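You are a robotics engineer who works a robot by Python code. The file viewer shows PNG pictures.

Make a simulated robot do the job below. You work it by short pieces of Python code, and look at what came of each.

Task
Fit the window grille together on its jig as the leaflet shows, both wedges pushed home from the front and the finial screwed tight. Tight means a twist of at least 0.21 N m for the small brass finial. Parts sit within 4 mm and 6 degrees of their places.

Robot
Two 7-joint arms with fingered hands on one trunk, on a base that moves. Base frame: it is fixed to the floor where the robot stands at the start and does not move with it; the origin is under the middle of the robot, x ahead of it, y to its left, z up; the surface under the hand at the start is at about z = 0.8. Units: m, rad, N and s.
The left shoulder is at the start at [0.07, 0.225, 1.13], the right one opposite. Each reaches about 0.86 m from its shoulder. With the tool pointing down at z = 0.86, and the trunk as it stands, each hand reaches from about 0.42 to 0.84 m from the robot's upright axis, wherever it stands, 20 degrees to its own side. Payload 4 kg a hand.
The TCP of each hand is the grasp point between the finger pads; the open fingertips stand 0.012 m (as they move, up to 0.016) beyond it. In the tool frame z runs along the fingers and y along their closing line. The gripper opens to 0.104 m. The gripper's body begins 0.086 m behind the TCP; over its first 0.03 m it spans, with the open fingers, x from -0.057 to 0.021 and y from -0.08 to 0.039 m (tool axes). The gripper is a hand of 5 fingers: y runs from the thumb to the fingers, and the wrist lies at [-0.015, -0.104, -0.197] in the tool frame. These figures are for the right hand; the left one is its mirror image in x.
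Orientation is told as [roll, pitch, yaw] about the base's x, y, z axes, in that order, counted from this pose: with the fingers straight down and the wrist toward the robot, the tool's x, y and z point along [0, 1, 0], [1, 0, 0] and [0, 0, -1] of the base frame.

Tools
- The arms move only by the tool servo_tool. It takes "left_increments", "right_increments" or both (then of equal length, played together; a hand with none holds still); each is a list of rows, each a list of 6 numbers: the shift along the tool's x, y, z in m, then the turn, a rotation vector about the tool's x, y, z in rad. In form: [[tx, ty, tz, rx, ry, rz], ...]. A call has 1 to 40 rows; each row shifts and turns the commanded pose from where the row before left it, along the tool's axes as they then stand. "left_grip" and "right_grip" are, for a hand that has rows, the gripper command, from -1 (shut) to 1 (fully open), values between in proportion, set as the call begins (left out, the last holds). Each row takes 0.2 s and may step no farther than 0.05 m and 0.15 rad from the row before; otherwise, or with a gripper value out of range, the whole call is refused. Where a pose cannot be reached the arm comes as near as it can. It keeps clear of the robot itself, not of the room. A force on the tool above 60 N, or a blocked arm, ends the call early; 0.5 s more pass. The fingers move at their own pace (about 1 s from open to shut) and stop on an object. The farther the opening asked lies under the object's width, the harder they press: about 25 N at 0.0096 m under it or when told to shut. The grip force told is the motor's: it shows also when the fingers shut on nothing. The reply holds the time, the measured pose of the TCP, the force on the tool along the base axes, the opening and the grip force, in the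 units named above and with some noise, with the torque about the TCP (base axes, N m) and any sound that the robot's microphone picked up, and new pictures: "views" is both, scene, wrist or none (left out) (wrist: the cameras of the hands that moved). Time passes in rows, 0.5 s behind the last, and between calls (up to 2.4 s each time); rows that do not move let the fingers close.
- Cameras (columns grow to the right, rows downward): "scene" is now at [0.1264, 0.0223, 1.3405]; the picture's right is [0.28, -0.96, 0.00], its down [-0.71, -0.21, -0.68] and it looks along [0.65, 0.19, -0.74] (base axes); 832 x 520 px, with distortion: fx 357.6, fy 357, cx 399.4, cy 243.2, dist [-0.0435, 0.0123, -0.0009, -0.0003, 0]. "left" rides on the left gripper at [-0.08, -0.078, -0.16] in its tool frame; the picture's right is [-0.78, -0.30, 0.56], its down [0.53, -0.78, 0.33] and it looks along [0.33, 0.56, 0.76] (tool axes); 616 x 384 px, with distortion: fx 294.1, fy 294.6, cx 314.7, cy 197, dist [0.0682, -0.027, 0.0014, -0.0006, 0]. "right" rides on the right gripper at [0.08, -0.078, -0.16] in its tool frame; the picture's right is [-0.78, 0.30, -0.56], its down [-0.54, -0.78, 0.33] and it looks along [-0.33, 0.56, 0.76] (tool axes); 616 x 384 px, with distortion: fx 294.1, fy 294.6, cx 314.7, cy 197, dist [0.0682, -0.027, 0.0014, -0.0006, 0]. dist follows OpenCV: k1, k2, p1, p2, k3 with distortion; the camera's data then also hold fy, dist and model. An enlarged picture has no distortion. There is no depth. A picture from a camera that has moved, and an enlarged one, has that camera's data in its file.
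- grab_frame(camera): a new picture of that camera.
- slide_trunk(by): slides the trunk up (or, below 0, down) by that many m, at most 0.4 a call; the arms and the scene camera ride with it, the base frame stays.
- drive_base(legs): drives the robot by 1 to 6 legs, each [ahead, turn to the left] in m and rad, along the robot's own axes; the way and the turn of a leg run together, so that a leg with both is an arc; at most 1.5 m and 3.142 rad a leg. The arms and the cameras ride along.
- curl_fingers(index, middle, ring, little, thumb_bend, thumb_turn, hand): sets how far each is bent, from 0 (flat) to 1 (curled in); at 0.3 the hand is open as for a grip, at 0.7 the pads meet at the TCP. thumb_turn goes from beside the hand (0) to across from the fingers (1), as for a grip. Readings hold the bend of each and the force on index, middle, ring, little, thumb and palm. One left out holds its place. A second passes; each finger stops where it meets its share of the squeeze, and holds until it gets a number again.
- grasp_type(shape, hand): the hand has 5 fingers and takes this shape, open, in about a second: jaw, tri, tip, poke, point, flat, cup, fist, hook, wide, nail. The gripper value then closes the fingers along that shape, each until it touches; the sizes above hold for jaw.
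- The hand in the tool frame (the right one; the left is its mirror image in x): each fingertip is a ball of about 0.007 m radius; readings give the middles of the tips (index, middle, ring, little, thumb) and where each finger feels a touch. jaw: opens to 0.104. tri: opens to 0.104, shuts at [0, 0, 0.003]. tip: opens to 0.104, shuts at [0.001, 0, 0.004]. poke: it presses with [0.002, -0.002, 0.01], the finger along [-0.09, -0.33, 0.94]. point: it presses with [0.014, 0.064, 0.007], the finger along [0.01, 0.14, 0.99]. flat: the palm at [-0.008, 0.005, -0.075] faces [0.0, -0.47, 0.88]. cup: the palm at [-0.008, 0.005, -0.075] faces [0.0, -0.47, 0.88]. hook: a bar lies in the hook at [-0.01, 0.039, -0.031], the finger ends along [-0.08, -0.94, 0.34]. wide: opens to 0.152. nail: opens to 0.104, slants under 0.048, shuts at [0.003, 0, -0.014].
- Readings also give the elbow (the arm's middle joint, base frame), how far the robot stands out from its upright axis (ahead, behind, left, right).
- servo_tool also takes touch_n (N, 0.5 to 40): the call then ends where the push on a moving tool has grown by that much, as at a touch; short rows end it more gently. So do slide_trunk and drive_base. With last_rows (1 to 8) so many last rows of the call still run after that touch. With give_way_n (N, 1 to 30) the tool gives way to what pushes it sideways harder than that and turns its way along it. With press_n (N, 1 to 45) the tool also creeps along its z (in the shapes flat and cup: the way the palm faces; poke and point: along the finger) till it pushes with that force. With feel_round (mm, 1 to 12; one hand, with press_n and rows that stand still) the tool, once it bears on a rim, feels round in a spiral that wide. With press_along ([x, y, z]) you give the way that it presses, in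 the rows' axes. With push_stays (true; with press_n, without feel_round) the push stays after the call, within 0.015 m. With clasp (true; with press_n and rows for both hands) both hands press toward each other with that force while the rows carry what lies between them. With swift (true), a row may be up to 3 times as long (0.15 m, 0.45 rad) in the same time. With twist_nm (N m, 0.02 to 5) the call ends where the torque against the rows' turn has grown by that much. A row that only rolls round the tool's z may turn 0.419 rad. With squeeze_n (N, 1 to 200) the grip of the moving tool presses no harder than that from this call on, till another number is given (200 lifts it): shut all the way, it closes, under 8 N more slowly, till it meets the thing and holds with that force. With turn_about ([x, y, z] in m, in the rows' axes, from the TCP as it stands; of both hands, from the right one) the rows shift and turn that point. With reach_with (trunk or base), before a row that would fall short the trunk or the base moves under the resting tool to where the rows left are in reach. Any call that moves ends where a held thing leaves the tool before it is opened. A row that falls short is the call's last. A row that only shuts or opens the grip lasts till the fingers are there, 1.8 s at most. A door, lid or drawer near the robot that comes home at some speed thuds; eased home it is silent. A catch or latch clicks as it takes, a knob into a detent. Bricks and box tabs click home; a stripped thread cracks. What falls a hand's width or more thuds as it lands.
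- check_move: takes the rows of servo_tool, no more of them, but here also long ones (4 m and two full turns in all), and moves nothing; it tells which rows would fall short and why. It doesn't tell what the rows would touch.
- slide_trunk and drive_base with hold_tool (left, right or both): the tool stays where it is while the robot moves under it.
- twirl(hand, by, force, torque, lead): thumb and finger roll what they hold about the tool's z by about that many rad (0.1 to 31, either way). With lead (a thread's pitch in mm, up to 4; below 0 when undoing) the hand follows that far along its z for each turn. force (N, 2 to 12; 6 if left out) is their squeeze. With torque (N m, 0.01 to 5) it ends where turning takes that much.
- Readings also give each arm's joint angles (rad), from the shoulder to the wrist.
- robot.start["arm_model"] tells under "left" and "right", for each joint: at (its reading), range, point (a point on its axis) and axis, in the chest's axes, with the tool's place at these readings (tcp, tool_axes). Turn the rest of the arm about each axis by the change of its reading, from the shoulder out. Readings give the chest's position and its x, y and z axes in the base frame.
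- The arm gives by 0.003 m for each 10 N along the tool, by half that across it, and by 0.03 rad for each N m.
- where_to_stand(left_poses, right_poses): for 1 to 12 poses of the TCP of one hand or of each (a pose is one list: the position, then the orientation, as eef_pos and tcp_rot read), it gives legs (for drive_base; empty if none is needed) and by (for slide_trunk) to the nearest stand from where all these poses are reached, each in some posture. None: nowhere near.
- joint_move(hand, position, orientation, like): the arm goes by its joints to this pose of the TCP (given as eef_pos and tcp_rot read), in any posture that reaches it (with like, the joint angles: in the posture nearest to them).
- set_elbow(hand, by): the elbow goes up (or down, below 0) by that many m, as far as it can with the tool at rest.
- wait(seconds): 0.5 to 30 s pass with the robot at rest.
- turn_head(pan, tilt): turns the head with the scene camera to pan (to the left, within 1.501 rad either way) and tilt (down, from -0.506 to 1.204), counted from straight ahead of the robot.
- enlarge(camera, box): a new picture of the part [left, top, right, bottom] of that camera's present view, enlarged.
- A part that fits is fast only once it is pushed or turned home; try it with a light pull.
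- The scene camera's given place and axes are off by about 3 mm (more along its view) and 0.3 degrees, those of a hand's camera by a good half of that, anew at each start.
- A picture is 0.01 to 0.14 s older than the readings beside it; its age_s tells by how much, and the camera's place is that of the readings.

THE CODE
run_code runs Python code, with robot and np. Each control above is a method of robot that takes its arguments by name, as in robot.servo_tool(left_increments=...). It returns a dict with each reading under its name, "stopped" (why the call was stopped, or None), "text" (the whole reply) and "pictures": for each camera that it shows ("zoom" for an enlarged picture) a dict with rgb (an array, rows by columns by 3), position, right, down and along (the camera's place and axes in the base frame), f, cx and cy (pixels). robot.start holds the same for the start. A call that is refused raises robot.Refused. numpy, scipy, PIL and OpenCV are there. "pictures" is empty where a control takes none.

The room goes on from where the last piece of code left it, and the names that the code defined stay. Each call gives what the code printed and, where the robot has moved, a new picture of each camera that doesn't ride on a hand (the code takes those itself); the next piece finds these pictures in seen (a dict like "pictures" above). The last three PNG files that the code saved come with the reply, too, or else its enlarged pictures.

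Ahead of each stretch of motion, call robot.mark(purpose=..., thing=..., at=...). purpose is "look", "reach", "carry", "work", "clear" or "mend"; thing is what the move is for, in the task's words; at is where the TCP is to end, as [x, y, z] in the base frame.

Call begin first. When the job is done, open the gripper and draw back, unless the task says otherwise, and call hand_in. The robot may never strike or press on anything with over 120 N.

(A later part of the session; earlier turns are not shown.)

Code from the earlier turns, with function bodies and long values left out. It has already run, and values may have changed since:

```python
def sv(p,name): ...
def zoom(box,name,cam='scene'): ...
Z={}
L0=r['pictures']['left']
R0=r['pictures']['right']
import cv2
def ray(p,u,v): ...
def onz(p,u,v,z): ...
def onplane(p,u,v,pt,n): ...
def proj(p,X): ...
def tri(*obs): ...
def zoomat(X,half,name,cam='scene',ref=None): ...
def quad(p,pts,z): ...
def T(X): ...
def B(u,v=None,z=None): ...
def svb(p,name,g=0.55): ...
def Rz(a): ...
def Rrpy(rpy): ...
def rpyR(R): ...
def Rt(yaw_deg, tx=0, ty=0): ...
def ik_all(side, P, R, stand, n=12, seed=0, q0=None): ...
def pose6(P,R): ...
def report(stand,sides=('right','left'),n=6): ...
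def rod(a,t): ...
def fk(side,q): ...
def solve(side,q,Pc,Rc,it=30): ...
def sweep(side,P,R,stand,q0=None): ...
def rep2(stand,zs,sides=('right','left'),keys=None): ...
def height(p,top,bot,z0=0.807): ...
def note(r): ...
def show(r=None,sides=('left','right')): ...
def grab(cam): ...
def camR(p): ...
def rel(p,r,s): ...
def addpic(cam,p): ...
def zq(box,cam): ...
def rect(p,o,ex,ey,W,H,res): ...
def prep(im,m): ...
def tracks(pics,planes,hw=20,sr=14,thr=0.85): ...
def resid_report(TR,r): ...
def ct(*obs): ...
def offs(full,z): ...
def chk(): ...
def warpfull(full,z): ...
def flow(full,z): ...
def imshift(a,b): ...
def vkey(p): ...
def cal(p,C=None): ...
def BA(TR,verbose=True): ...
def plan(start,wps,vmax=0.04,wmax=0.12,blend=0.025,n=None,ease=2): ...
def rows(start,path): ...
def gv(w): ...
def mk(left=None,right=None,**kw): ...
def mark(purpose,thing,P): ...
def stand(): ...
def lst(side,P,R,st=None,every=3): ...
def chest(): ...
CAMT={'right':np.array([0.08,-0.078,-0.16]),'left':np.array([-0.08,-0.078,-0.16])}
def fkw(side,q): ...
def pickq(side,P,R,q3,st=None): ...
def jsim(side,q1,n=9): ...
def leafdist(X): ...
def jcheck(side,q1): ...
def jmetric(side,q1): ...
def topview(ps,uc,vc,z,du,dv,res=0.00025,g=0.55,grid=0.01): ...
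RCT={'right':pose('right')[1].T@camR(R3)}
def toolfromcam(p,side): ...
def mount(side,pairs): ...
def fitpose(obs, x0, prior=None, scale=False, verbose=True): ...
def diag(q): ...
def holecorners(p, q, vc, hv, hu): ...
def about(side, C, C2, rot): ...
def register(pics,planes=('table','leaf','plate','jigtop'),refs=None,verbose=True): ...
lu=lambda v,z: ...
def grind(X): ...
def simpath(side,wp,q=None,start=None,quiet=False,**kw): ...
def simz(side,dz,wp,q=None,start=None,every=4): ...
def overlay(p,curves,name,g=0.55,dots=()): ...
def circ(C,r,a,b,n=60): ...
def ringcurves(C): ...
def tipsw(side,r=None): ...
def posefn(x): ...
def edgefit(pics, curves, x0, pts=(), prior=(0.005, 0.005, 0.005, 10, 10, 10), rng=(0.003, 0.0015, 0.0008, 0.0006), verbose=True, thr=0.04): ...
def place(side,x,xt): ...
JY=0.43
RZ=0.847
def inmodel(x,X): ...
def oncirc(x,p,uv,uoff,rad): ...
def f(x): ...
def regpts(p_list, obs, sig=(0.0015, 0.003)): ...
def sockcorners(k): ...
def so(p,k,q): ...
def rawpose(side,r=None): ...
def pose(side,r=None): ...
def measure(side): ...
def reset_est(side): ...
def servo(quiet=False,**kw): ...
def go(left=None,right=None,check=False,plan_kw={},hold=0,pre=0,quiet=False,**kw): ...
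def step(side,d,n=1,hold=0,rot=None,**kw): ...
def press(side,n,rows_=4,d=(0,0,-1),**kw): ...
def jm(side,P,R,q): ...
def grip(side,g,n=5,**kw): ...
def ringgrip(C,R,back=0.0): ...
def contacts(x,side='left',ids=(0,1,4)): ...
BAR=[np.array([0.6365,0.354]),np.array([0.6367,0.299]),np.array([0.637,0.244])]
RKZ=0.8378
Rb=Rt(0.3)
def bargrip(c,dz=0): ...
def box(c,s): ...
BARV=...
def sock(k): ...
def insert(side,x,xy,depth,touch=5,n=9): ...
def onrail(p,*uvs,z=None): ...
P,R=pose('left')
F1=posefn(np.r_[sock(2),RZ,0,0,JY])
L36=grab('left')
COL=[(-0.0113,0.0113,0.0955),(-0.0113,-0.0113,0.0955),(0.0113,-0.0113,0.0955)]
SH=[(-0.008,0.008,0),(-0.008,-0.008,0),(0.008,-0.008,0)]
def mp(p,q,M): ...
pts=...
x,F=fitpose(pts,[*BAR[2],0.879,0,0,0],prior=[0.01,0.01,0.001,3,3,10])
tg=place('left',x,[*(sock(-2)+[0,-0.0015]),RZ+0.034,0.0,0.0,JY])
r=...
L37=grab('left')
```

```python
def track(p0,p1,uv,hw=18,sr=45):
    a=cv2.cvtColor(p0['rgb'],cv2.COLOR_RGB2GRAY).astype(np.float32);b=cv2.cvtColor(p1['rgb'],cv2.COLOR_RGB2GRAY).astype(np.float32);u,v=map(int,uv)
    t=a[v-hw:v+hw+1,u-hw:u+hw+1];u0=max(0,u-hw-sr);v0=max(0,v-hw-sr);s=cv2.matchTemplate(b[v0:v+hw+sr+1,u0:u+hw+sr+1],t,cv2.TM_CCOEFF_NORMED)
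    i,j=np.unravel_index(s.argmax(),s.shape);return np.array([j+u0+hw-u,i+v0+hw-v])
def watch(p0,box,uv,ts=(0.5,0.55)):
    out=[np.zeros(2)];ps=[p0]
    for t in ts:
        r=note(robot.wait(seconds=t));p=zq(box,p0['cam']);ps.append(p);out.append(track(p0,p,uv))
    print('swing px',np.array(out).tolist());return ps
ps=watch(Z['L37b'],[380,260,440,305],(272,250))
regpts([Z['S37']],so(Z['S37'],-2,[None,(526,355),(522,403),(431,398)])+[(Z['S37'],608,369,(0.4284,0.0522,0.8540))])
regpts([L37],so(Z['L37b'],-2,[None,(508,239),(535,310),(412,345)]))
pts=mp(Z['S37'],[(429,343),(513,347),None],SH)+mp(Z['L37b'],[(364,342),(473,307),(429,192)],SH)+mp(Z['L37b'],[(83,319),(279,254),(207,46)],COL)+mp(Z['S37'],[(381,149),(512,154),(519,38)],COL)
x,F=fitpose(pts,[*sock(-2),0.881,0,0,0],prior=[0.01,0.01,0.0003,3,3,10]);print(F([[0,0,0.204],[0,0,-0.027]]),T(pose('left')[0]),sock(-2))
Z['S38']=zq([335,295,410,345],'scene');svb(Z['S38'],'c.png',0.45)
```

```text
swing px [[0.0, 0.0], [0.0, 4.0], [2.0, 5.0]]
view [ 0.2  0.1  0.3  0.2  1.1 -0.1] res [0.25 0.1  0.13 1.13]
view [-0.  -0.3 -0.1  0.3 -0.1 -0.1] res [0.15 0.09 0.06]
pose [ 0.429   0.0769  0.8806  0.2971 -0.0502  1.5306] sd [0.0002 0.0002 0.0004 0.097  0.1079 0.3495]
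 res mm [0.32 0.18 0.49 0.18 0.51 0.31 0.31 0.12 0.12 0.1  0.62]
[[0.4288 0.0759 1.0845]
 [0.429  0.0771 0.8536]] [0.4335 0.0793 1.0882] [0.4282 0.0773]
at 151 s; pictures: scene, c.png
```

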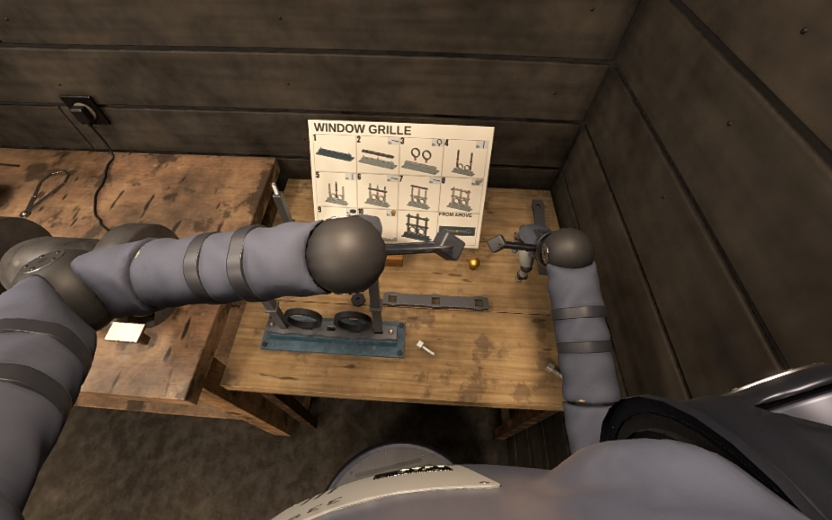

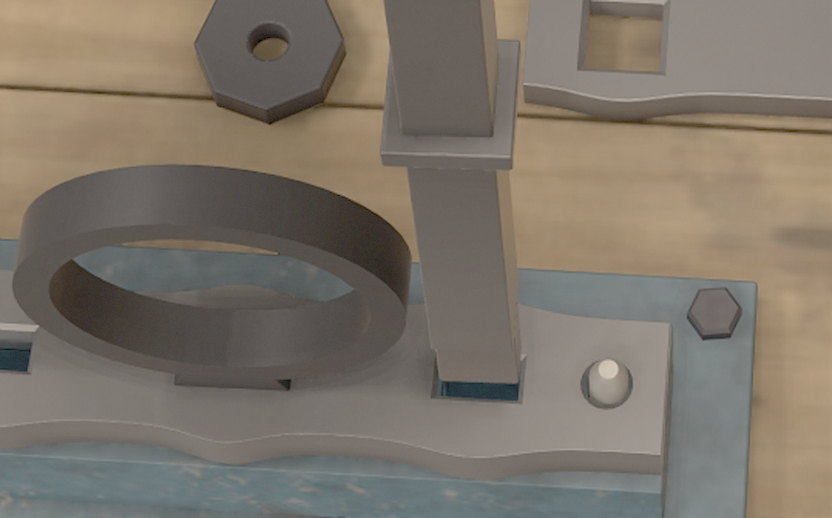

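```python
def lower(side,zs,d=(0,0,0),nd=0,touch=6):
    P,R=pose(side);z0=P[2];d=B(np.array(d,float))
    path=[(P+d*(i+1)/nd,R) for i in range(nd)]+[(P+d+[0,0,-z],R) for z in zs]
    r=servo(**{side+'_increments':rows((P,R),path)},touch_n=touch);print('went down',z0-pose(side)[0][2]);return r
r=lower('left',(0.002,0.004,0.006,0.008,0.010,0.013,0.017,0.021,0.025,0.029,0.032,0.035,0.038))
Z['S39']=zq([335,295,410,345],'scene');svb(Z['S39'],'c.png',0.45)
```

```text
t 154.1 stopped stopped in row 13 (left hand): the force on the tool changed by as much as was asked; the commanded pose now lies on the row's line, as far along as the tool got chest [0.0302, 0.0076, 1.3583]
  left T [0.4326 0.0779 1.0538] yaw,ru,rv [ 8.96 -0.11  0.11] F [-0.3 -1.  -2.6] M [ 0.    0.   -0.04] w 0.0 gf 15.4 elb [0.287 0.383 1.205]
    q [1.079, 0.276, -1.503, 2.117, 0.471, -1.766, 1.536] ff [16.4, 0.0, 0.0, 0.1, 16.4, 0.0]
  > left joints allow a turn about the tool's z of: [4.363, -1.396]
  > stopped in row 13 (left hand): the force on the tool changed by as much as was asked; the commanded pose now lies on the row's line, as far along as the tool got
    est left [0.4329 0.0781 1.0541]
went down 0.03416339958976522
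at 154 s; pictures: scene, c.png
```

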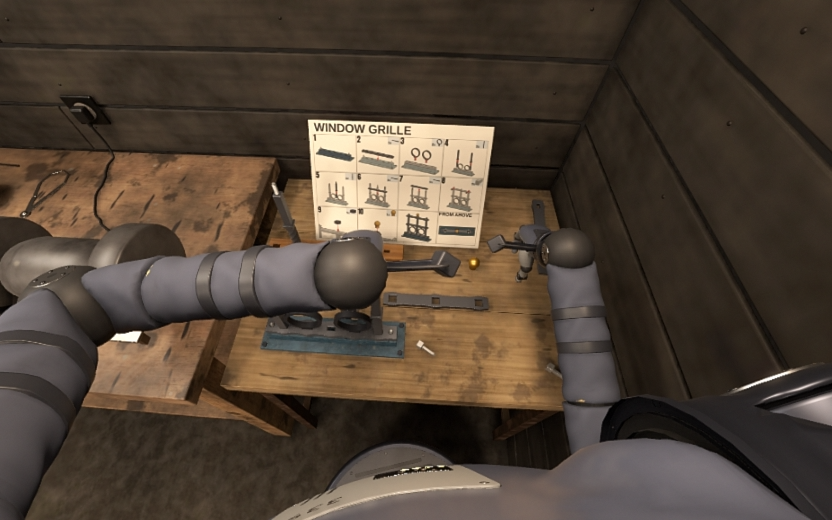

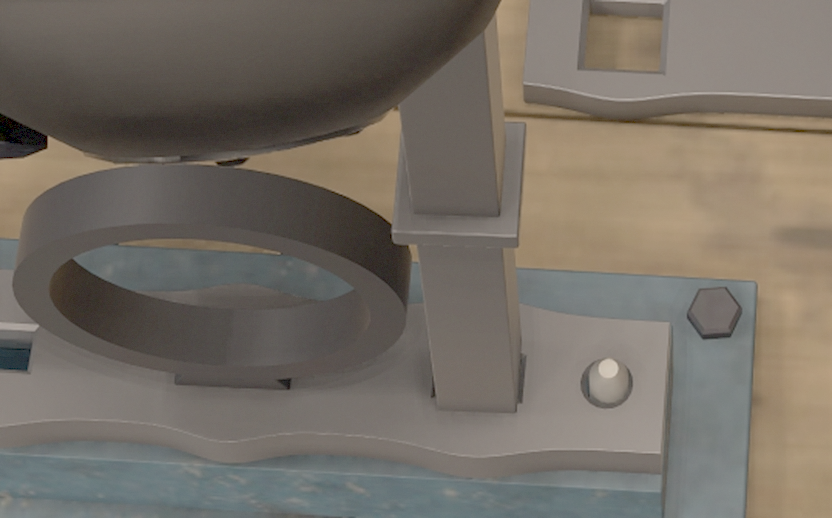

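```python
mark('work','outer bar',pose('left')[0])
r=press('left',6,3,quiet=True)
P,R=pose('left');Rc_=Rt(2,0,-14)
def cgrip(dz=0): return B(BAR[1][0]+0.002,BAR[1][1],1.011+dz)-Rc_@np.array([-0.001,0,0.0035])
mark('reach','centre bar',cgrip())
r=go(left=[(P+B(0,0,0.045),R),(B(0.56,0.22,1.115),Rt(3,0,-7)),(cgrip(0.08),Rc_),(cgrip(0.02),Rc_)],pre=2,left_grip=gv(0.044),plan_kw=dict(vmax=0.03,blend=0.01))
x=np.r_[BAR[1],RKZ,0,0,0.3];F=posefn(x)
Z['L40']=zq([250,180,410,300],'left');overlay(Z['L40'],[F(c) for c in BARV[:12]],'a.png',dots=[(X,0.007) for X in tipsw('left')[[0,1,4]]])
Z['S40']=zq([225,140,335,215],'scene');overlay(Z['S40'],[F(c) for c in BARV[:12]],'b.png',dots=[(X,0.007) for X in tipsw('left')[[0,1,4]]]);
```

```text
!! off from command [-0.0018  0.0024 -0.003 ]
t 160.8 stopped None chest [0.0283, 0.0079, 1.3559]
  left T [0.6365 0.3034 1.0314] yaw,ru,rv [  2.15 -13.69  -0.18] F [-0.2  0.1 -0.9] M [-0.01 -0.02 -0.01] w 0.0457 gf 0.0 elb [0.235 0.464 1.227]
    q [1.08, 0.572, -1.183, 1.332, 1.044, -0.892, 0.553] ff [0.0, 0.0, 0.1, 0.1, 0.0, 0.0]
  > left joints allow a turn about the tool's z of: [1.222, -1.92]
    est left [0.6368 0.3032 1.0312]
at 161 s; pictures: scene, a.png, b.png
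```

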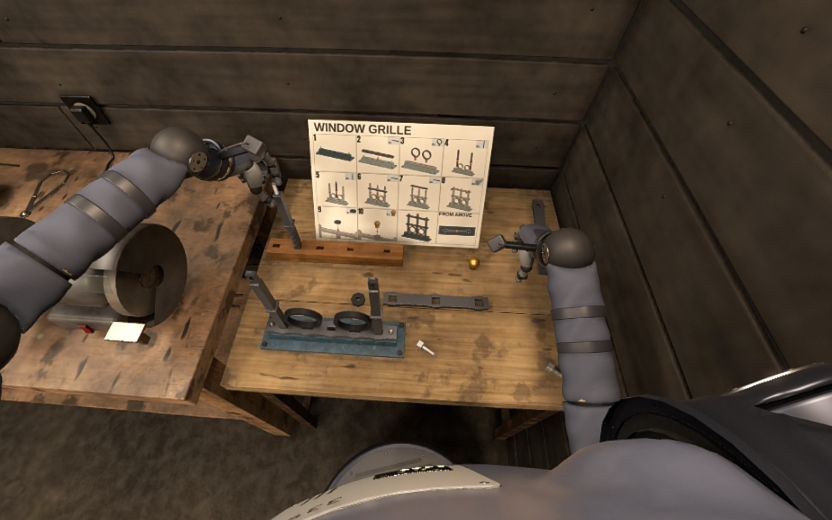

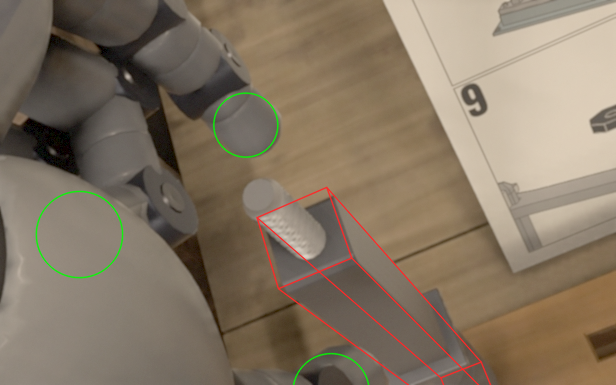

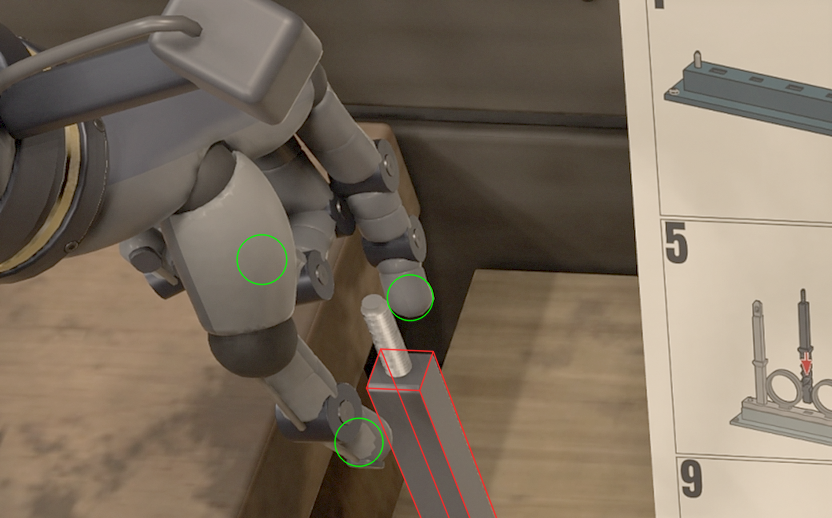

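```python
r=go(left=[(cgrip(0.0),Rc_)],plan_kw=dict(vmax=0.01),quiet=True)
r=grip('left',-1,8,squeeze_n=17);print(r['left_fingertips'],r.get('left_touch'));print(contacts(x,ids=(0,4)))
Z['L41']=zq([250,180,410,300],'left');svb(Z['L41'],'a.png')
mark('carry','centre bar',B(*sock(0),1.024))
r=step('left',[0,0,0.012],n=5,touch_n=10,hold=2);print(r['left_fingertips'],r.get('left_touch'))
Z['L42']=zq([250,180,410,300],'left');svb(Z['L42'],'b.png')
```

```text
t 165.2 stopped None chest [0.0283, 0.0081, 1.3559]
  left T [0.639  0.3002 1.0153] yaw,ru,rv [  2.05 -14.21  -0.12] F [ 0.3  0.3 -0.4] M [0.05 0.02 0.03] w 0.0125 gf 17.0 elb [0.241 0.458 1.219]
    q [1.056, 0.552, -1.185, 1.292, 1.04, -0.859, 0.536] ff [15.3, 0.0, 0.1, 0.0, 15.3, 0.1]
  > left joints allow a turn about the tool's z of: [1.222, -1.92]
    est left [0.6387 0.3008 1.0143]
[[-0.0035, 0.0121, 0.0047], [0.008, -0.0023, -0.0585], [0.0245, -0.0061, -0.0631], [0.0374, -0.0064, -0.0697], [0.0007, -0.0135, 0.0014]] [[-0.0029, 0.008, 0.0037], None, None, None, [-0.0008, -0.0082, 0.0022]]
[[ 0.0101 -0.0017  0.1736]
 [-0.0062  0.0002  0.1745]]
t 167.6 stopped None chest [0.0288, 0.0084, 1.3559]
  left T [0.6402 0.2993 1.0273] yaw,ru,rv [  2.05 -14.21  -0.12] F [-0.5 -0.1 -3.8] M [ 0.03 -0.02 -0.02] w 0.0124 gf 17.2 elb [0.238 0.462 1.224]
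    q [1.07, 0.559, -1.176, 1.314, 1.044, -0.885, 0.546] ff [14.8, 0.0, 0.0, 0.1, 14.7, 0.1]
  > left joints allow a turn about the tool's z of: [1.222, -1.92]
    est left [0.6389 0.3006 1.0264]
[[-0.0035, 0.0121, 0.0047], [0.0079, -0.0026, -0.0591], [0.025, -0.0041, -0.0661], [0.0373, -0.0051, -0.0707], [-0.0026, -0.0127, 0.0024]] [[-0.0032, 0.0079, 0.0037], None, None, None, [-0.0023, -0.0083, 0.0036]]
at 168 s; pictures: scene, a.png, b.png
```

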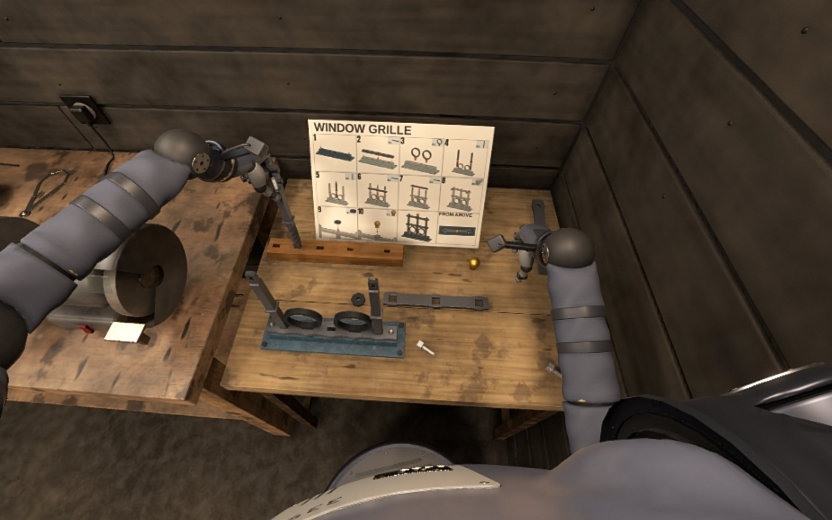

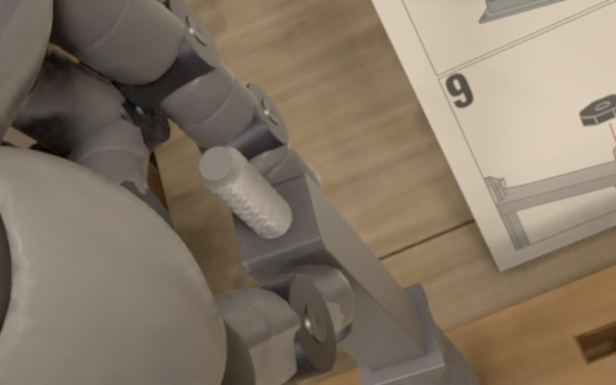

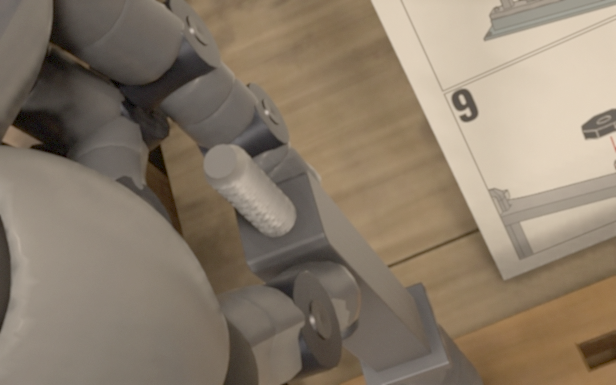

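```python
r=step('left',[0,0,0.030],n=8,touch_n=6,hold=1);print(r['left_fingertips'],r.get('left_touch'))
L43=grab('left');Z['L43']=zq([280,200,440,320],'left');svb(Z['L43'],'a.png')
Z['S43']=zq([250,170,340,260],'scene');svb(Z['S43'],'b.png',0.45);Z['S43b']=zq([268,218,328,258],'scene');svb(Z['S43b'],'c.png',0.45)
```

```text
t 169.7 stopped None chest [0.0296, 0.0082, 1.3569]
  left T [0.6393 0.3001 1.057 ] yaw,ru,rv [  2.05 -14.21  -0.12] F [ 0.6 -0.2 -3.9] M [ 0.01 -0.01 -0.01] w 0.0124 gf 17.0 elb [0.238 0.465 1.241]
    q [1.121, 0.578, -1.18, 1.353, 1.072, -0.93, 0.565] ff [14.5, 0.1, 0.0, 0.0, 14.4, 0.0]
  > left joints allow a turn about the tool's z of: [1.222, -1.92]
    est left [0.6391 0.3006 1.0565]
[[-0.0035, 0.0121, 0.0047], [0.0079, -0.0026, -0.0591], [0.025, -0.0041, -0.0661], [0.0373, -0.0051, -0.0707], [-0.0036, -0.0127, 0.0024]] [[-0.0024, 0.0086, 0.0035], None, None, None, [-0.0028, -0.0084, 0.0029]]
at 170 s; pictures: scene, a.png, b.png, c.png
```

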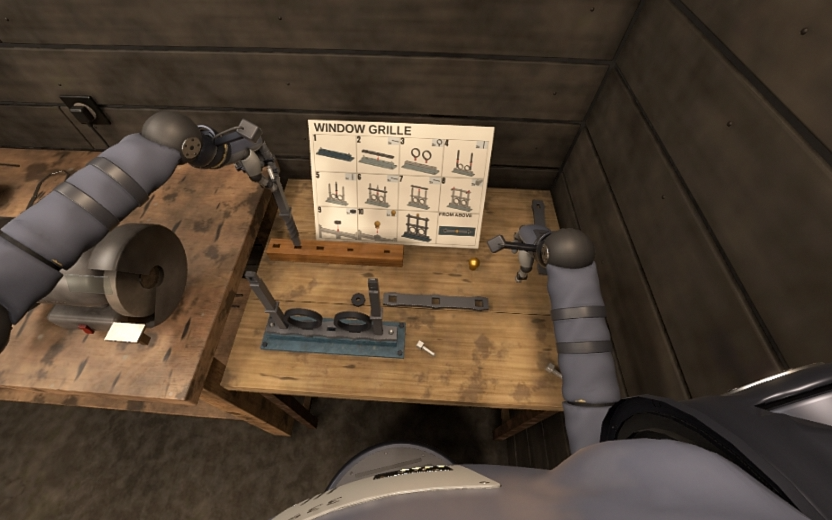

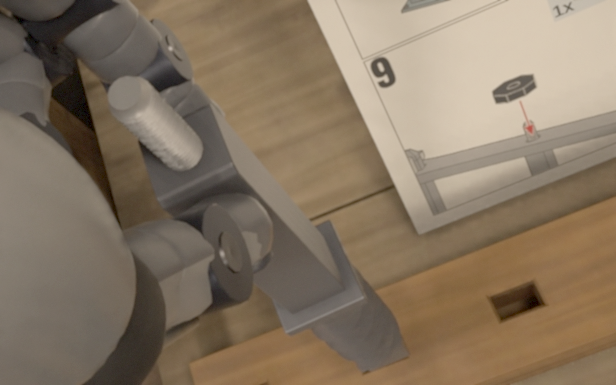

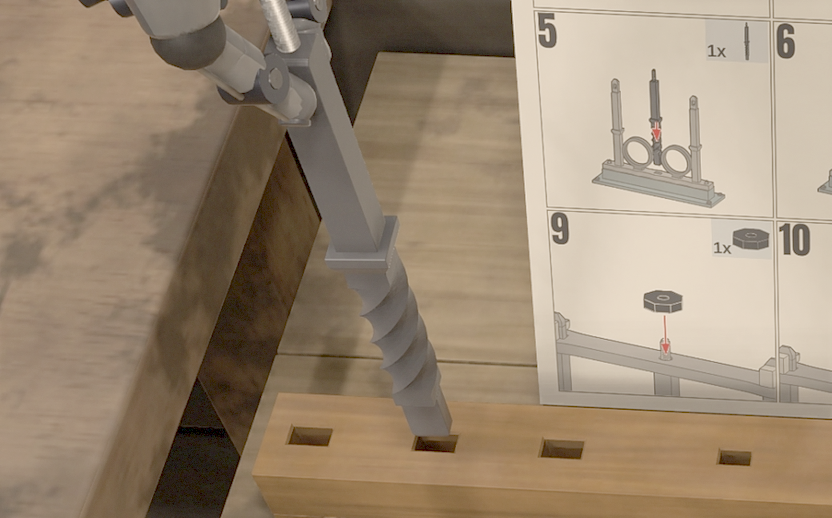

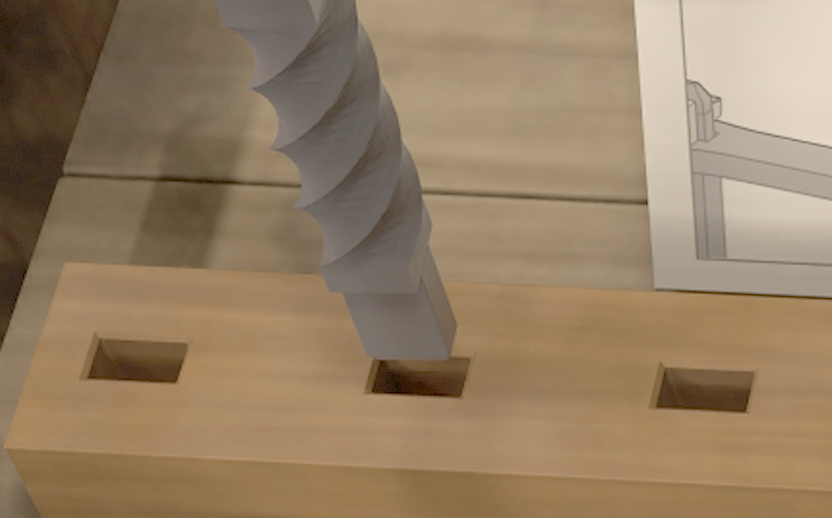

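```python
def rackhole(p,c,q): return [(p,*a,(c[0]+su*0.0052,c[1]+sv_*0.0092,RKZ)) for a,(su,sv_) in zip(q,((1,1),(1,-1),(-1,-1),(-1,1))) if a is not None]
regpts([Z['S43b']],rackhole(Z['S43b'],BAR[0],[(95,333),(192,338),(178,383),(80,379)])+rackhole(Z['S43b'],BAR[2],[(660,362),(759,368),(750,413),(649,407)]),sig=(0.001,0.002))
regpts([L43],rackhole(Z['L43'],BAR[2],[(487,298),(535,279),(547,305),(499,323)]),sig=(0.001,0.002))
pts=mp(Z['S43b'],[(330,291),(416,292),(432,229)],SH)+mp(Z['L43'],[(288,333),(365,295),(330,221)],COL)+mp(Z['S43'],[(325,257),(388,261),(398,217)],COL)+[(Z['L43'],126,91,(0,0,0.217)),(Z['L43'],409,356,SH[1])]
x,F=fitpose(pts,[*BAR[1],0.879,0,0,0],prior=[0.01,0.01,0.001,3,3,10]);print(F([[0,0,0.174],[0,0,-0.027]]),T(pose('left')[0]))
tg=place('left',x,[*sock(0),RZ+0.055,0.0,0.0,JY])
r=go(left=[(tg[0]+B(0.12,0.03,0.012),tg[1]),(tg[0]+B(0.04,0.0,0.022),tg[1]),(tg[0]+B(0.0,0.0,0.015),tg[1]),tg],hold=4,plan_kw=dict(vmax=0.02,ease=7,blend=0.014));print(r['left_fingertips'],r.get('left_touch'))
L44=grab('left');Z['L44']=zq([310,250,430,335],'left');svb(Z['L44'],'b.png',0.45)
Z['S44']=zq([290,285,365,345],'scene');svb(Z['S44'],'c.png',0.45)
```

```text
view [-0.1 -0.1  0.3  0.3  0.2  0.1] res [0.29 0.28 0.25 0.41 0.39 0.38 0.61 0.4 ]
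view [ 1.1 -0.9  0.   1.2  1.2 -0.7] res [0.61 0.42 0.27 0.25]
pose [0.6328 0.2954 0.8796 0.2199 1.9395 3.0254] sd [0.0003 0.0003 0.0004 0.1682 0.124  0.5412]
 res mm [0.72 0.81 0.37 0.62 0.66 0.53 0.19 1.31 1.3  1.08 1.23]
[[0.6387 0.2949 1.0535]
 [0.6319 0.2955 0.8526]] [0.6391 0.3006 1.0565]
t 174.7 stopped None chest [0.0289, 0.0082, 1.358]
  left T [0.4273 0.1818 1.0797] yaw,ru,rv [ -0.91 -14.31  -2.13] F [ 0.4 -0.5 -4. ] M [ 0.01 -0.03  0.05] w 0.0114 gf 17.1 elb [0.157 0.509 1.222]
    q [0.927, 0.822, -1.227, 2.304, 0.639, -1.227, 1.21] ff [14.1, 0.1, 0.1, 0.0, 14.0, 0.1]
  > left joints allow a turn about the tool's z of: [4.014, -1.745]
    est left [0.4279 0.1824 1.0795]
[[-0.0036, 0.0107, 0.0046], [0.0079, -0.0026, -0.0591], [0.025, -0.0041, -0.0661], [0.0373, -0.0051, -0.0707], [-0.0036, -0.0139, 0.0027]] [[-0.0032, 0.0067, 0.0043], None, None, None, [-0.004, -0.0094, 0.0027]]
at 175 s; pictures: scene, b.png, c.png
```

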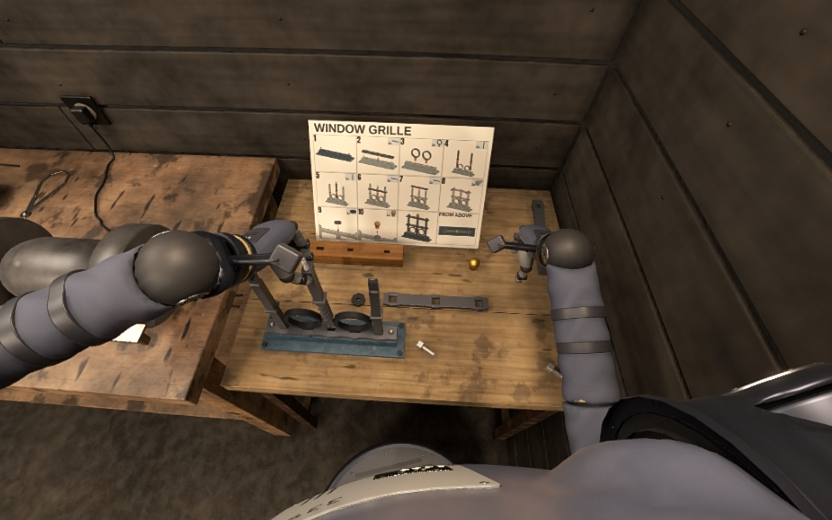

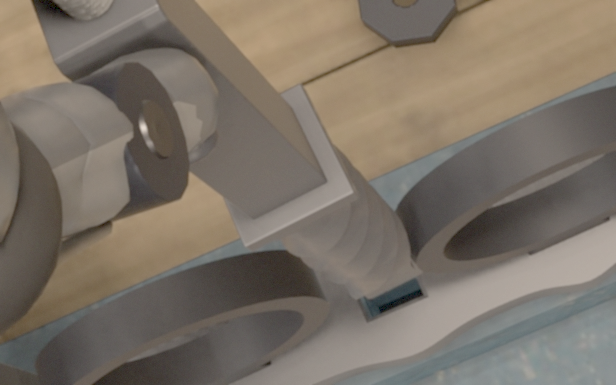

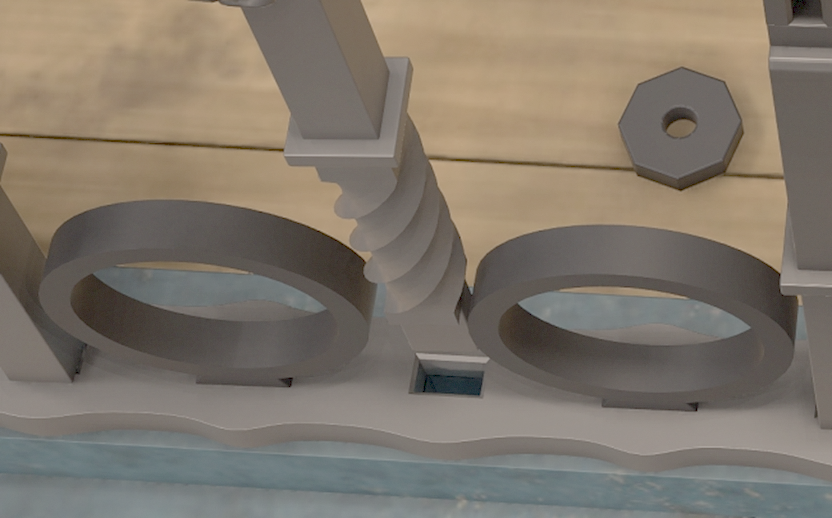

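```python
ps=watch(Z['L44'],[310,250,430,335],(354,194))
regpts([Z['S44']],so(Z['S44'],0,[(416,353),None,(482,397),(409,393)]),sig=(0.001,0.002))
regpts([L44],so(Z['L44'],0,[None,None,(428,296),(367,323)]),sig=(0.001,0.002))
pts=mp(Z['S44'],[(285,152),(393,156),(412,58)],COL)+mp(Z['L44'],[(244,245),(354,194),(303,85)],COL)+mp(Z['L44'],[(355,300),(423,271),None],SH)+mp(Z['S44'],[(387,321),(457,323),None],SH)
x,F=fitpose(pts,[*sock(0),0.902,0,0,0],prior=[0.01,0.01,0.0005,3,3,10]);print(F([[0,0,0.174],[0,0,-0.027]]),T(pose('left')[0]),sock(0))
TENB=box((0,0,-0.0135),(0.004,0.0078,0.0135))
overlay(Z['S44'],[posefn(x)(c) for c in BARV[:12]+TENB],'a.png',0.45);
```

```text
swing px [[0.0, 0.0], [0.0, 0.0], [-4.0, 2.0]]
view [ 0.2  0.1 -0.  -0.3  0.7 -0.2] res [0.06 0.25 0.14]
view [ 0.3 -0.3  0.   0.4  0.5 -0.2] res [0.1  0.08]
pose [ 0.4258  0.1736  0.902  -0.8098 -0.4248  0.8952] sd [0.0002 0.0002 0.0004 0.1407 0.1165 0.4502]
 res mm [0.48 0.07 0.32 0.12 0.43 0.62 0.31 1.87 0.36 0.45]
[[0.4245 0.176  1.076 ]
 [0.426  0.1732 0.875 ]] [0.4279 0.1824 1.0795] [0.4274 0.1775]
at 176 s; pictures: scene, a.png
```

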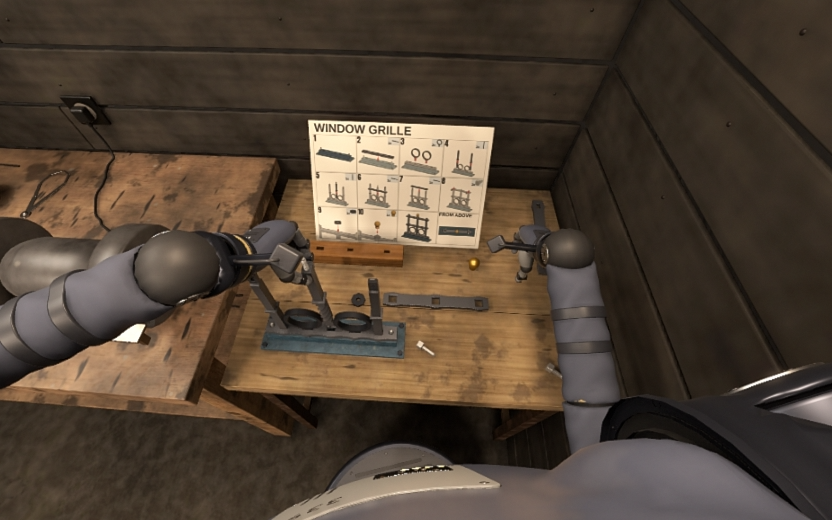

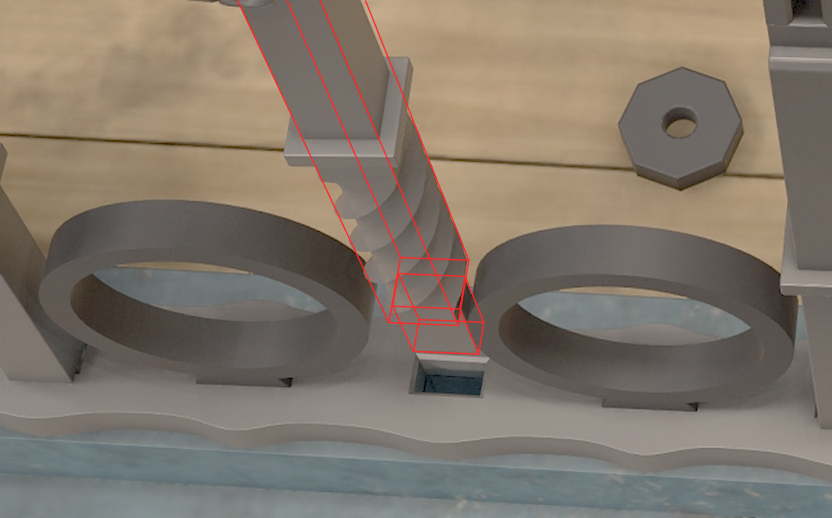

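```python
P,R=pose('left');d=B(0.0014,0.003,0)
path=[(P+d*(i+1)/4,R) for i in range(4)]+[(P+d+[0,0,-z],R) for z in (0.003,0.007,0.011,0.015,0.019,0.022,0.023,0.023,0.023)]
r=servo(left_increments=rows((P,R),path),touch_n=3)
L45=grab('left');Z['L45']=zq([310,250,430,335],'left');svb(Z['L45'],'b.png',0.45)
Z['S45']=zq([290,285,365,345],'scene');svb(Z['S45'],'c.png',0.45)
```

```text
t 178.6 stopped None chest [0.0289, 0.0081, 1.358]
  left T [0.4288 0.1854 1.0559] yaw,ru,rv [ -0.86 -14.32  -1.95] F [ 1.1  0.4 -5.2] M [ 0.01 -0.02 -0.04] w 0.0113 gf 16.9 elb [0.152 0.508 1.209]
    q [0.876, 0.826, -1.246, 2.265, 0.583, -1.173, 1.197] ff [14.8, 0.0, 0.0, 0.0, 14.8, 0.0]
  > left joints allow a turn about the tool's z of: [4.014, -1.745]
    est left [0.4296 0.1849 1.0565]
at 179 s; pictures: scene, b.png, c.png
```

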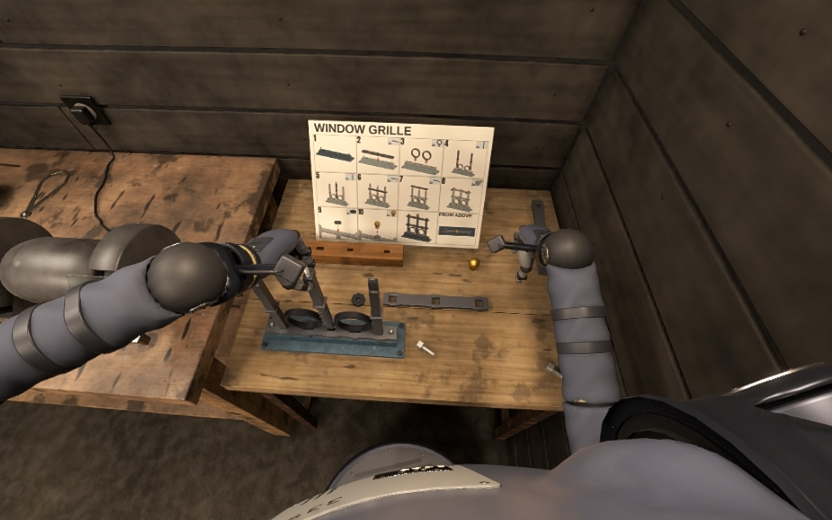

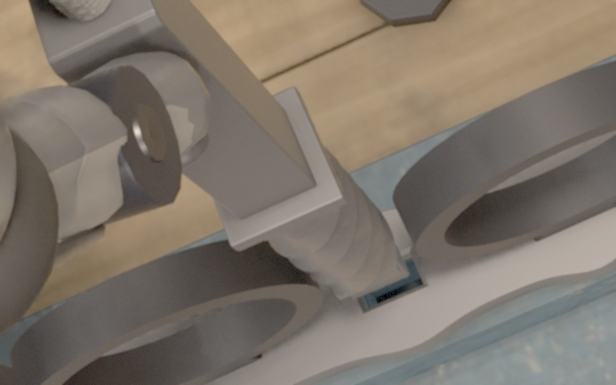

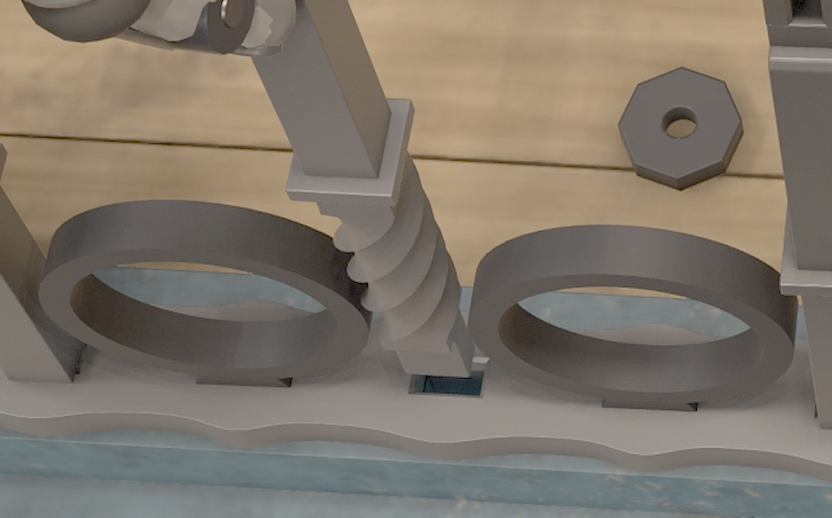

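```python
regpts([Z['S45']],so(Z['S45'],0,[None,None,(482,397),(409,393)]),sig=(0.001,0.002))
regpts([L45],so(Z['L45'],0,[None,None,(428,285),(363,313)]),sig=(0.001,0.002))
pts=mp(Z['S45'],[(287,190),(392,196),(412,100)],COL)+mp(Z['L45'],[(231,245),(342,196),(296,87)],COL)+mp(Z['L45'],[(338,300),(409,273),None],SH)+mp(Z['S45'],[(383,349),(450,352),None],SH)+[(Z['S45'],405,373,(-0.004,0.0078,-0.0265)),(Z['S45'],468,376,(-0.004,-0.0078,-0.0265))]
x,F=fitpose(pts,[*sock(0),0.879,0,0,0],prior=[0.01,0.01,0.0005,3,3,10]);print(F([[0,0,0.174],[0,0,-0.027]]),T(pose('left')[0]),sock(0))
ps=watch(Z['L45'],[310,250,430,335],(342,196))
```

```text
view [ 0.2  0.1 -0.  -0.4  0.7 -0.2] res [0.21 0.18]
view [-0.6  0.8 -0.1 -1.1 -0.8  0.5] res [0.03 0.04]
pose [ 0.4292  0.1796  0.8774  0.0327 -0.7261 -0.1359] sd [0.0003 0.0002 0.0008 0.0904 0.0996 0.3921]
 res mm [0.35 0.09 0.36 0.54 0.73 0.02 0.2  2.26 0.32 0.08 0.11 0.39]
[[0.427  0.1795 1.0514]
 [0.4295 0.1796 0.8504]] [0.4296 0.1849 1.0565] [0.4274 0.1775]
swing px [[0.0, 0.0], [1.0, 2.0], [1.0, 1.0]]
at 180 s; pictures: scene, 422_zoom.png, 424_zoom.png
```

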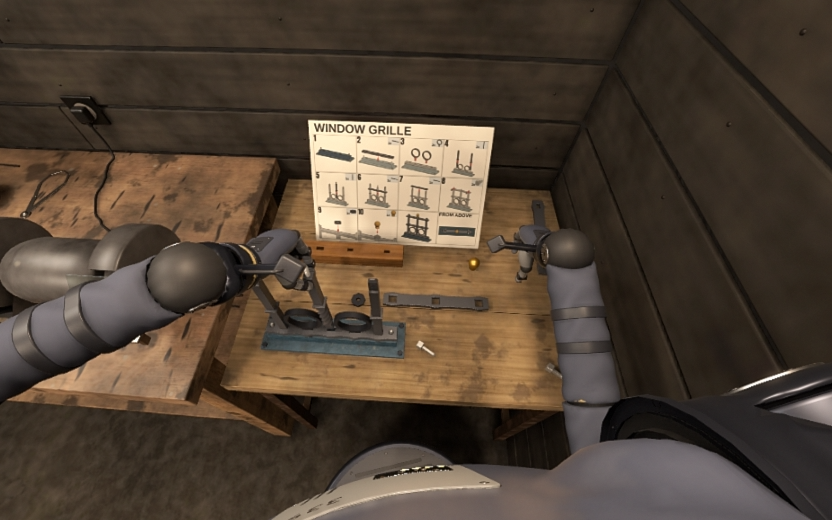

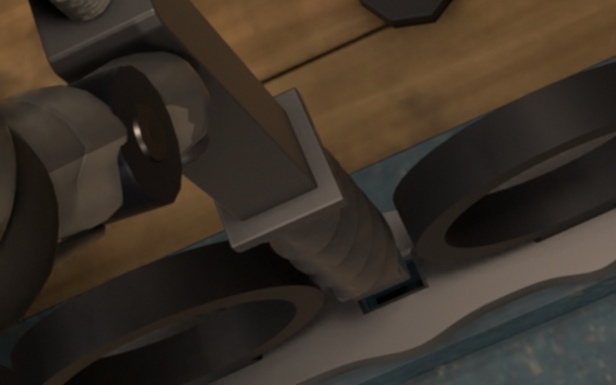

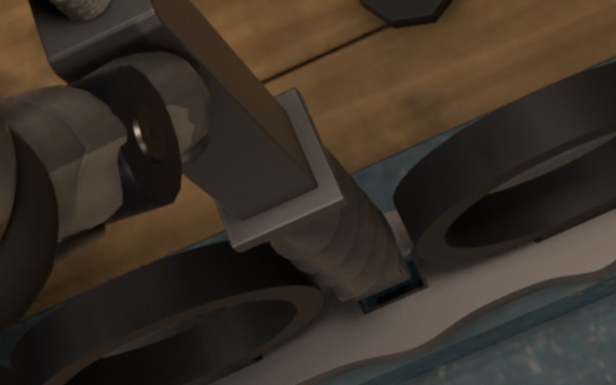

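```python
r=lower('left',(0.0015,0.003,0.0045,0.006,0.008,0.011,0.015,0.019,0.023,0.027,0.030,0.033,0.036),d=(-0.0012,-0.002,0),nd=4)
Z['S46']=zq([290,285,365,345],'scene');svb(Z['S46'],'c.png',0.45)
```

```text
t 183.9 stopped stopped in row 17 (left hand): the force on the tool changed by as much as was asked; the commanded pose now lies on the row's line, as far along as the tool got chest [0.0289, 0.0082, 1.3575]
  left T [0.4292 0.1841 1.0253] yaw,ru,rv [ -0.83 -14.26  -2.07] F [-0.3  0.8 -2.5] M [0.05 0.03 0.  ] w 0.0119 gf 17.3 elb [0.144 0.503 1.2  ]
    q [0.826, 0.82, -1.288, 2.225, 0.501, -1.112, 1.21] ff [15.3, 0.0, 0.0, 0.0, 15.3, 0.0]
  > left joints allow a turn about the tool's z of: [0.698, -1.92]
  > stopped in row 17 (left hand): the force on the tool changed by as much as was asked; the commanded pose now lies on the row's line, as far along as the tool got
    est left [0.4292 0.184  1.0255]
went down 0.03095142023227626
at 184 s; pictures: scene, c.png
```

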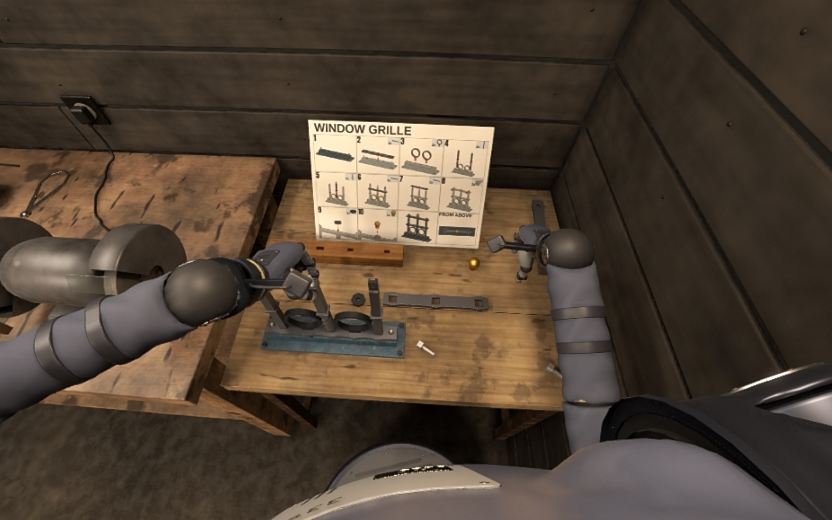

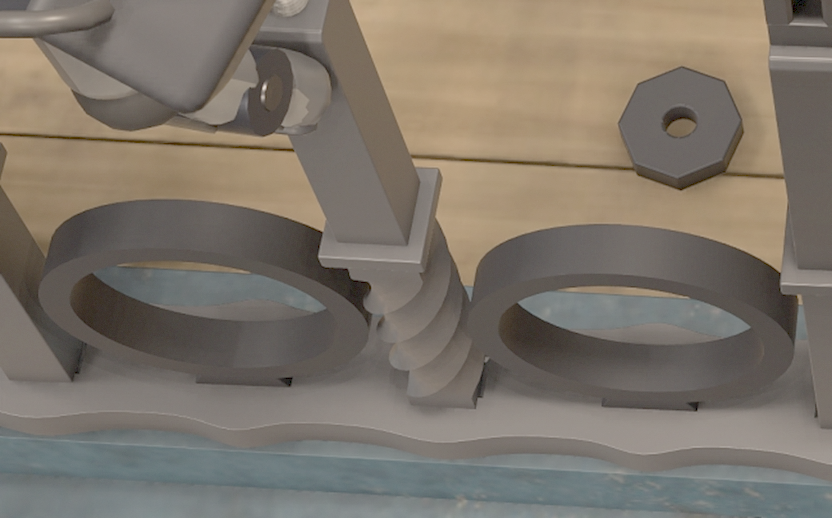

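```python
def camat(side,P,R):
    ref=L0 if side=='left' else R0;q=dict(ref);q['position']=P+R@CAMT[side];q['right'],q['down'],q['along']=(R@RCT[side]).T;return q
tops=[B(*sock(k),1.055) for k in (2,0,-2)]+[B(*sock(k),0.95) for k in (2,-2)]+[B(0.39,0.278,1.055),B(0.39,0.077,1.055)]
for yaw,tx,ty,P in [(-80,-25,0,(0.45,0.41,1.21)),(-70,-25,0,(0.46,0.41,1.21)),(-65,-15,0,(0.47,0.40,1.19)),(-60,-20,0,(0.48,0.41,1.2))]:
    Rp=Rt(yaw,tx,ty);c=camat('left',B(*P),Rp);print(yaw,tx,T(c['position']).round(2),proj(c,tops).round(0).tolist())
    simz('left',0,[(pose('left')[0]+B(0,0,0.075),pose('left')[1]),(B(0.44,0.28,1.16),Rt(-25,-8,-7)),(B(*P),Rp)])
```

```text
-80 -25 [0.35 0.53 1.32] [[427.0, 229.0], [414.0, 178.0], [405.0, 143.0], [464.0, 275.0], [433.0, 183.0], [459.0, 217.0], [426.0, 131.0]]
  dz 0 grinder 0.125 margin 0.20 j4 at [0.43 0.19 1.1 ] elbow v 0.507..0.561 end [ 1.15  1.01 -0.94  1.31  2.36 -1.58 -1.36] [0.13 0.54 1.29]
-70 -25 [0.34 0.51 1.32] [[457.0, 223.0], [450.0, 165.0], [446.0, 124.0], [493.0, 273.0], [472.0, 169.0], [494.0, 214.0], [472.0, 112.0]]
  dz 0 grinder 0.125 margin 0.21 j4 at [0.43 0.19 1.1 ] elbow v 0.506..0.561 end [ 1.11  1.08 -0.93  1.41  2.35 -1.39 -1.26] [0.11 0.55 1.29]
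-65 -15 [0.35 0.47 1.32] [[454.0, 193.0], [450.0, 125.0], [447.0, 74.0], [483.0, 238.0], [470.0, 125.0], [495.0, 185.0], [478.0, 60.0]]
  dz 0 grinder 0.125 margin 0.21 j4 at [0.43 0.19 1.1 ] elbow v 0.506..0.559 end [ 1.16  1.07 -1.    1.51  2.15 -1.3  -1.08] [0.11 0.55 1.3 ]
-60 -20 [0.35 0.48 1.32] [[489.0, 202.0], [490.0, 133.0], [491.0, 81.0], [519.0, 253.0], [513.0, 135.0], [535.0, 197.0], [526.0, 67.0]]
  dz 0 grinder 0.125 margin 0.20 j4 at [0.43 0.19 1.1 ] elbow v 0.507..0.560 end [ 1.13  1.1  -0.97  1.5   2.21 -1.22 -1.08] [0.1  0.55 1.3 ]
at 184 s; pictures: none, as the robot has not moved
```

```python
mark('work','centre bar',pose('left')[0])
r=press('left',6,3,quiet=True)
P,R=pose('left');PL_=B(0.46,0.41,1.20)
mark('clear','centre bar',PL_)
r=go(left=[(P+B(0,0,0.085),R),(B(0.44,0.28,1.17),Rt(-25,-8,-7)),(PL_,Rt(-70,-20,0))],pre=2,left_grip=gv(0.05),plan_kw=dict(vmax=0.03,blend=0.012))
L47=grab('left');svb(L47,'a.png')
Z['S47']=zq([235,260,505,365],'scene');svb(Z['S47'],'b.png')
R47=grab('right');svb(R47,'c.png')
```

```text
!! off from command [ 0.0005 -0.     -0.0052]
t 191.6 stopped None chest [0.0287, 0.008, 1.3589]
  left T [0.4604 0.41   1.1953] yaw,ru,rv [-70.19  -0.22 -20.  ] F [ 0.3  0.3 -0.1] M [ 0.   -0.02 -0.01] w 0.0498 gf 0.1 elb [0.117 0.548 1.291]
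    q [1.096, 1.054, -0.909, 1.426, 2.238, -1.408, -1.216] ff [0.0, 0.0, 0.1, 0.1, 0.0, 0.1]
  > left joints allow a turn about the tool's z of: [1.92, -4.014]
    est left [0.4605 0.41   1.1948]
at 192 s; pictures: scene, a.png, b.png, c.png
```

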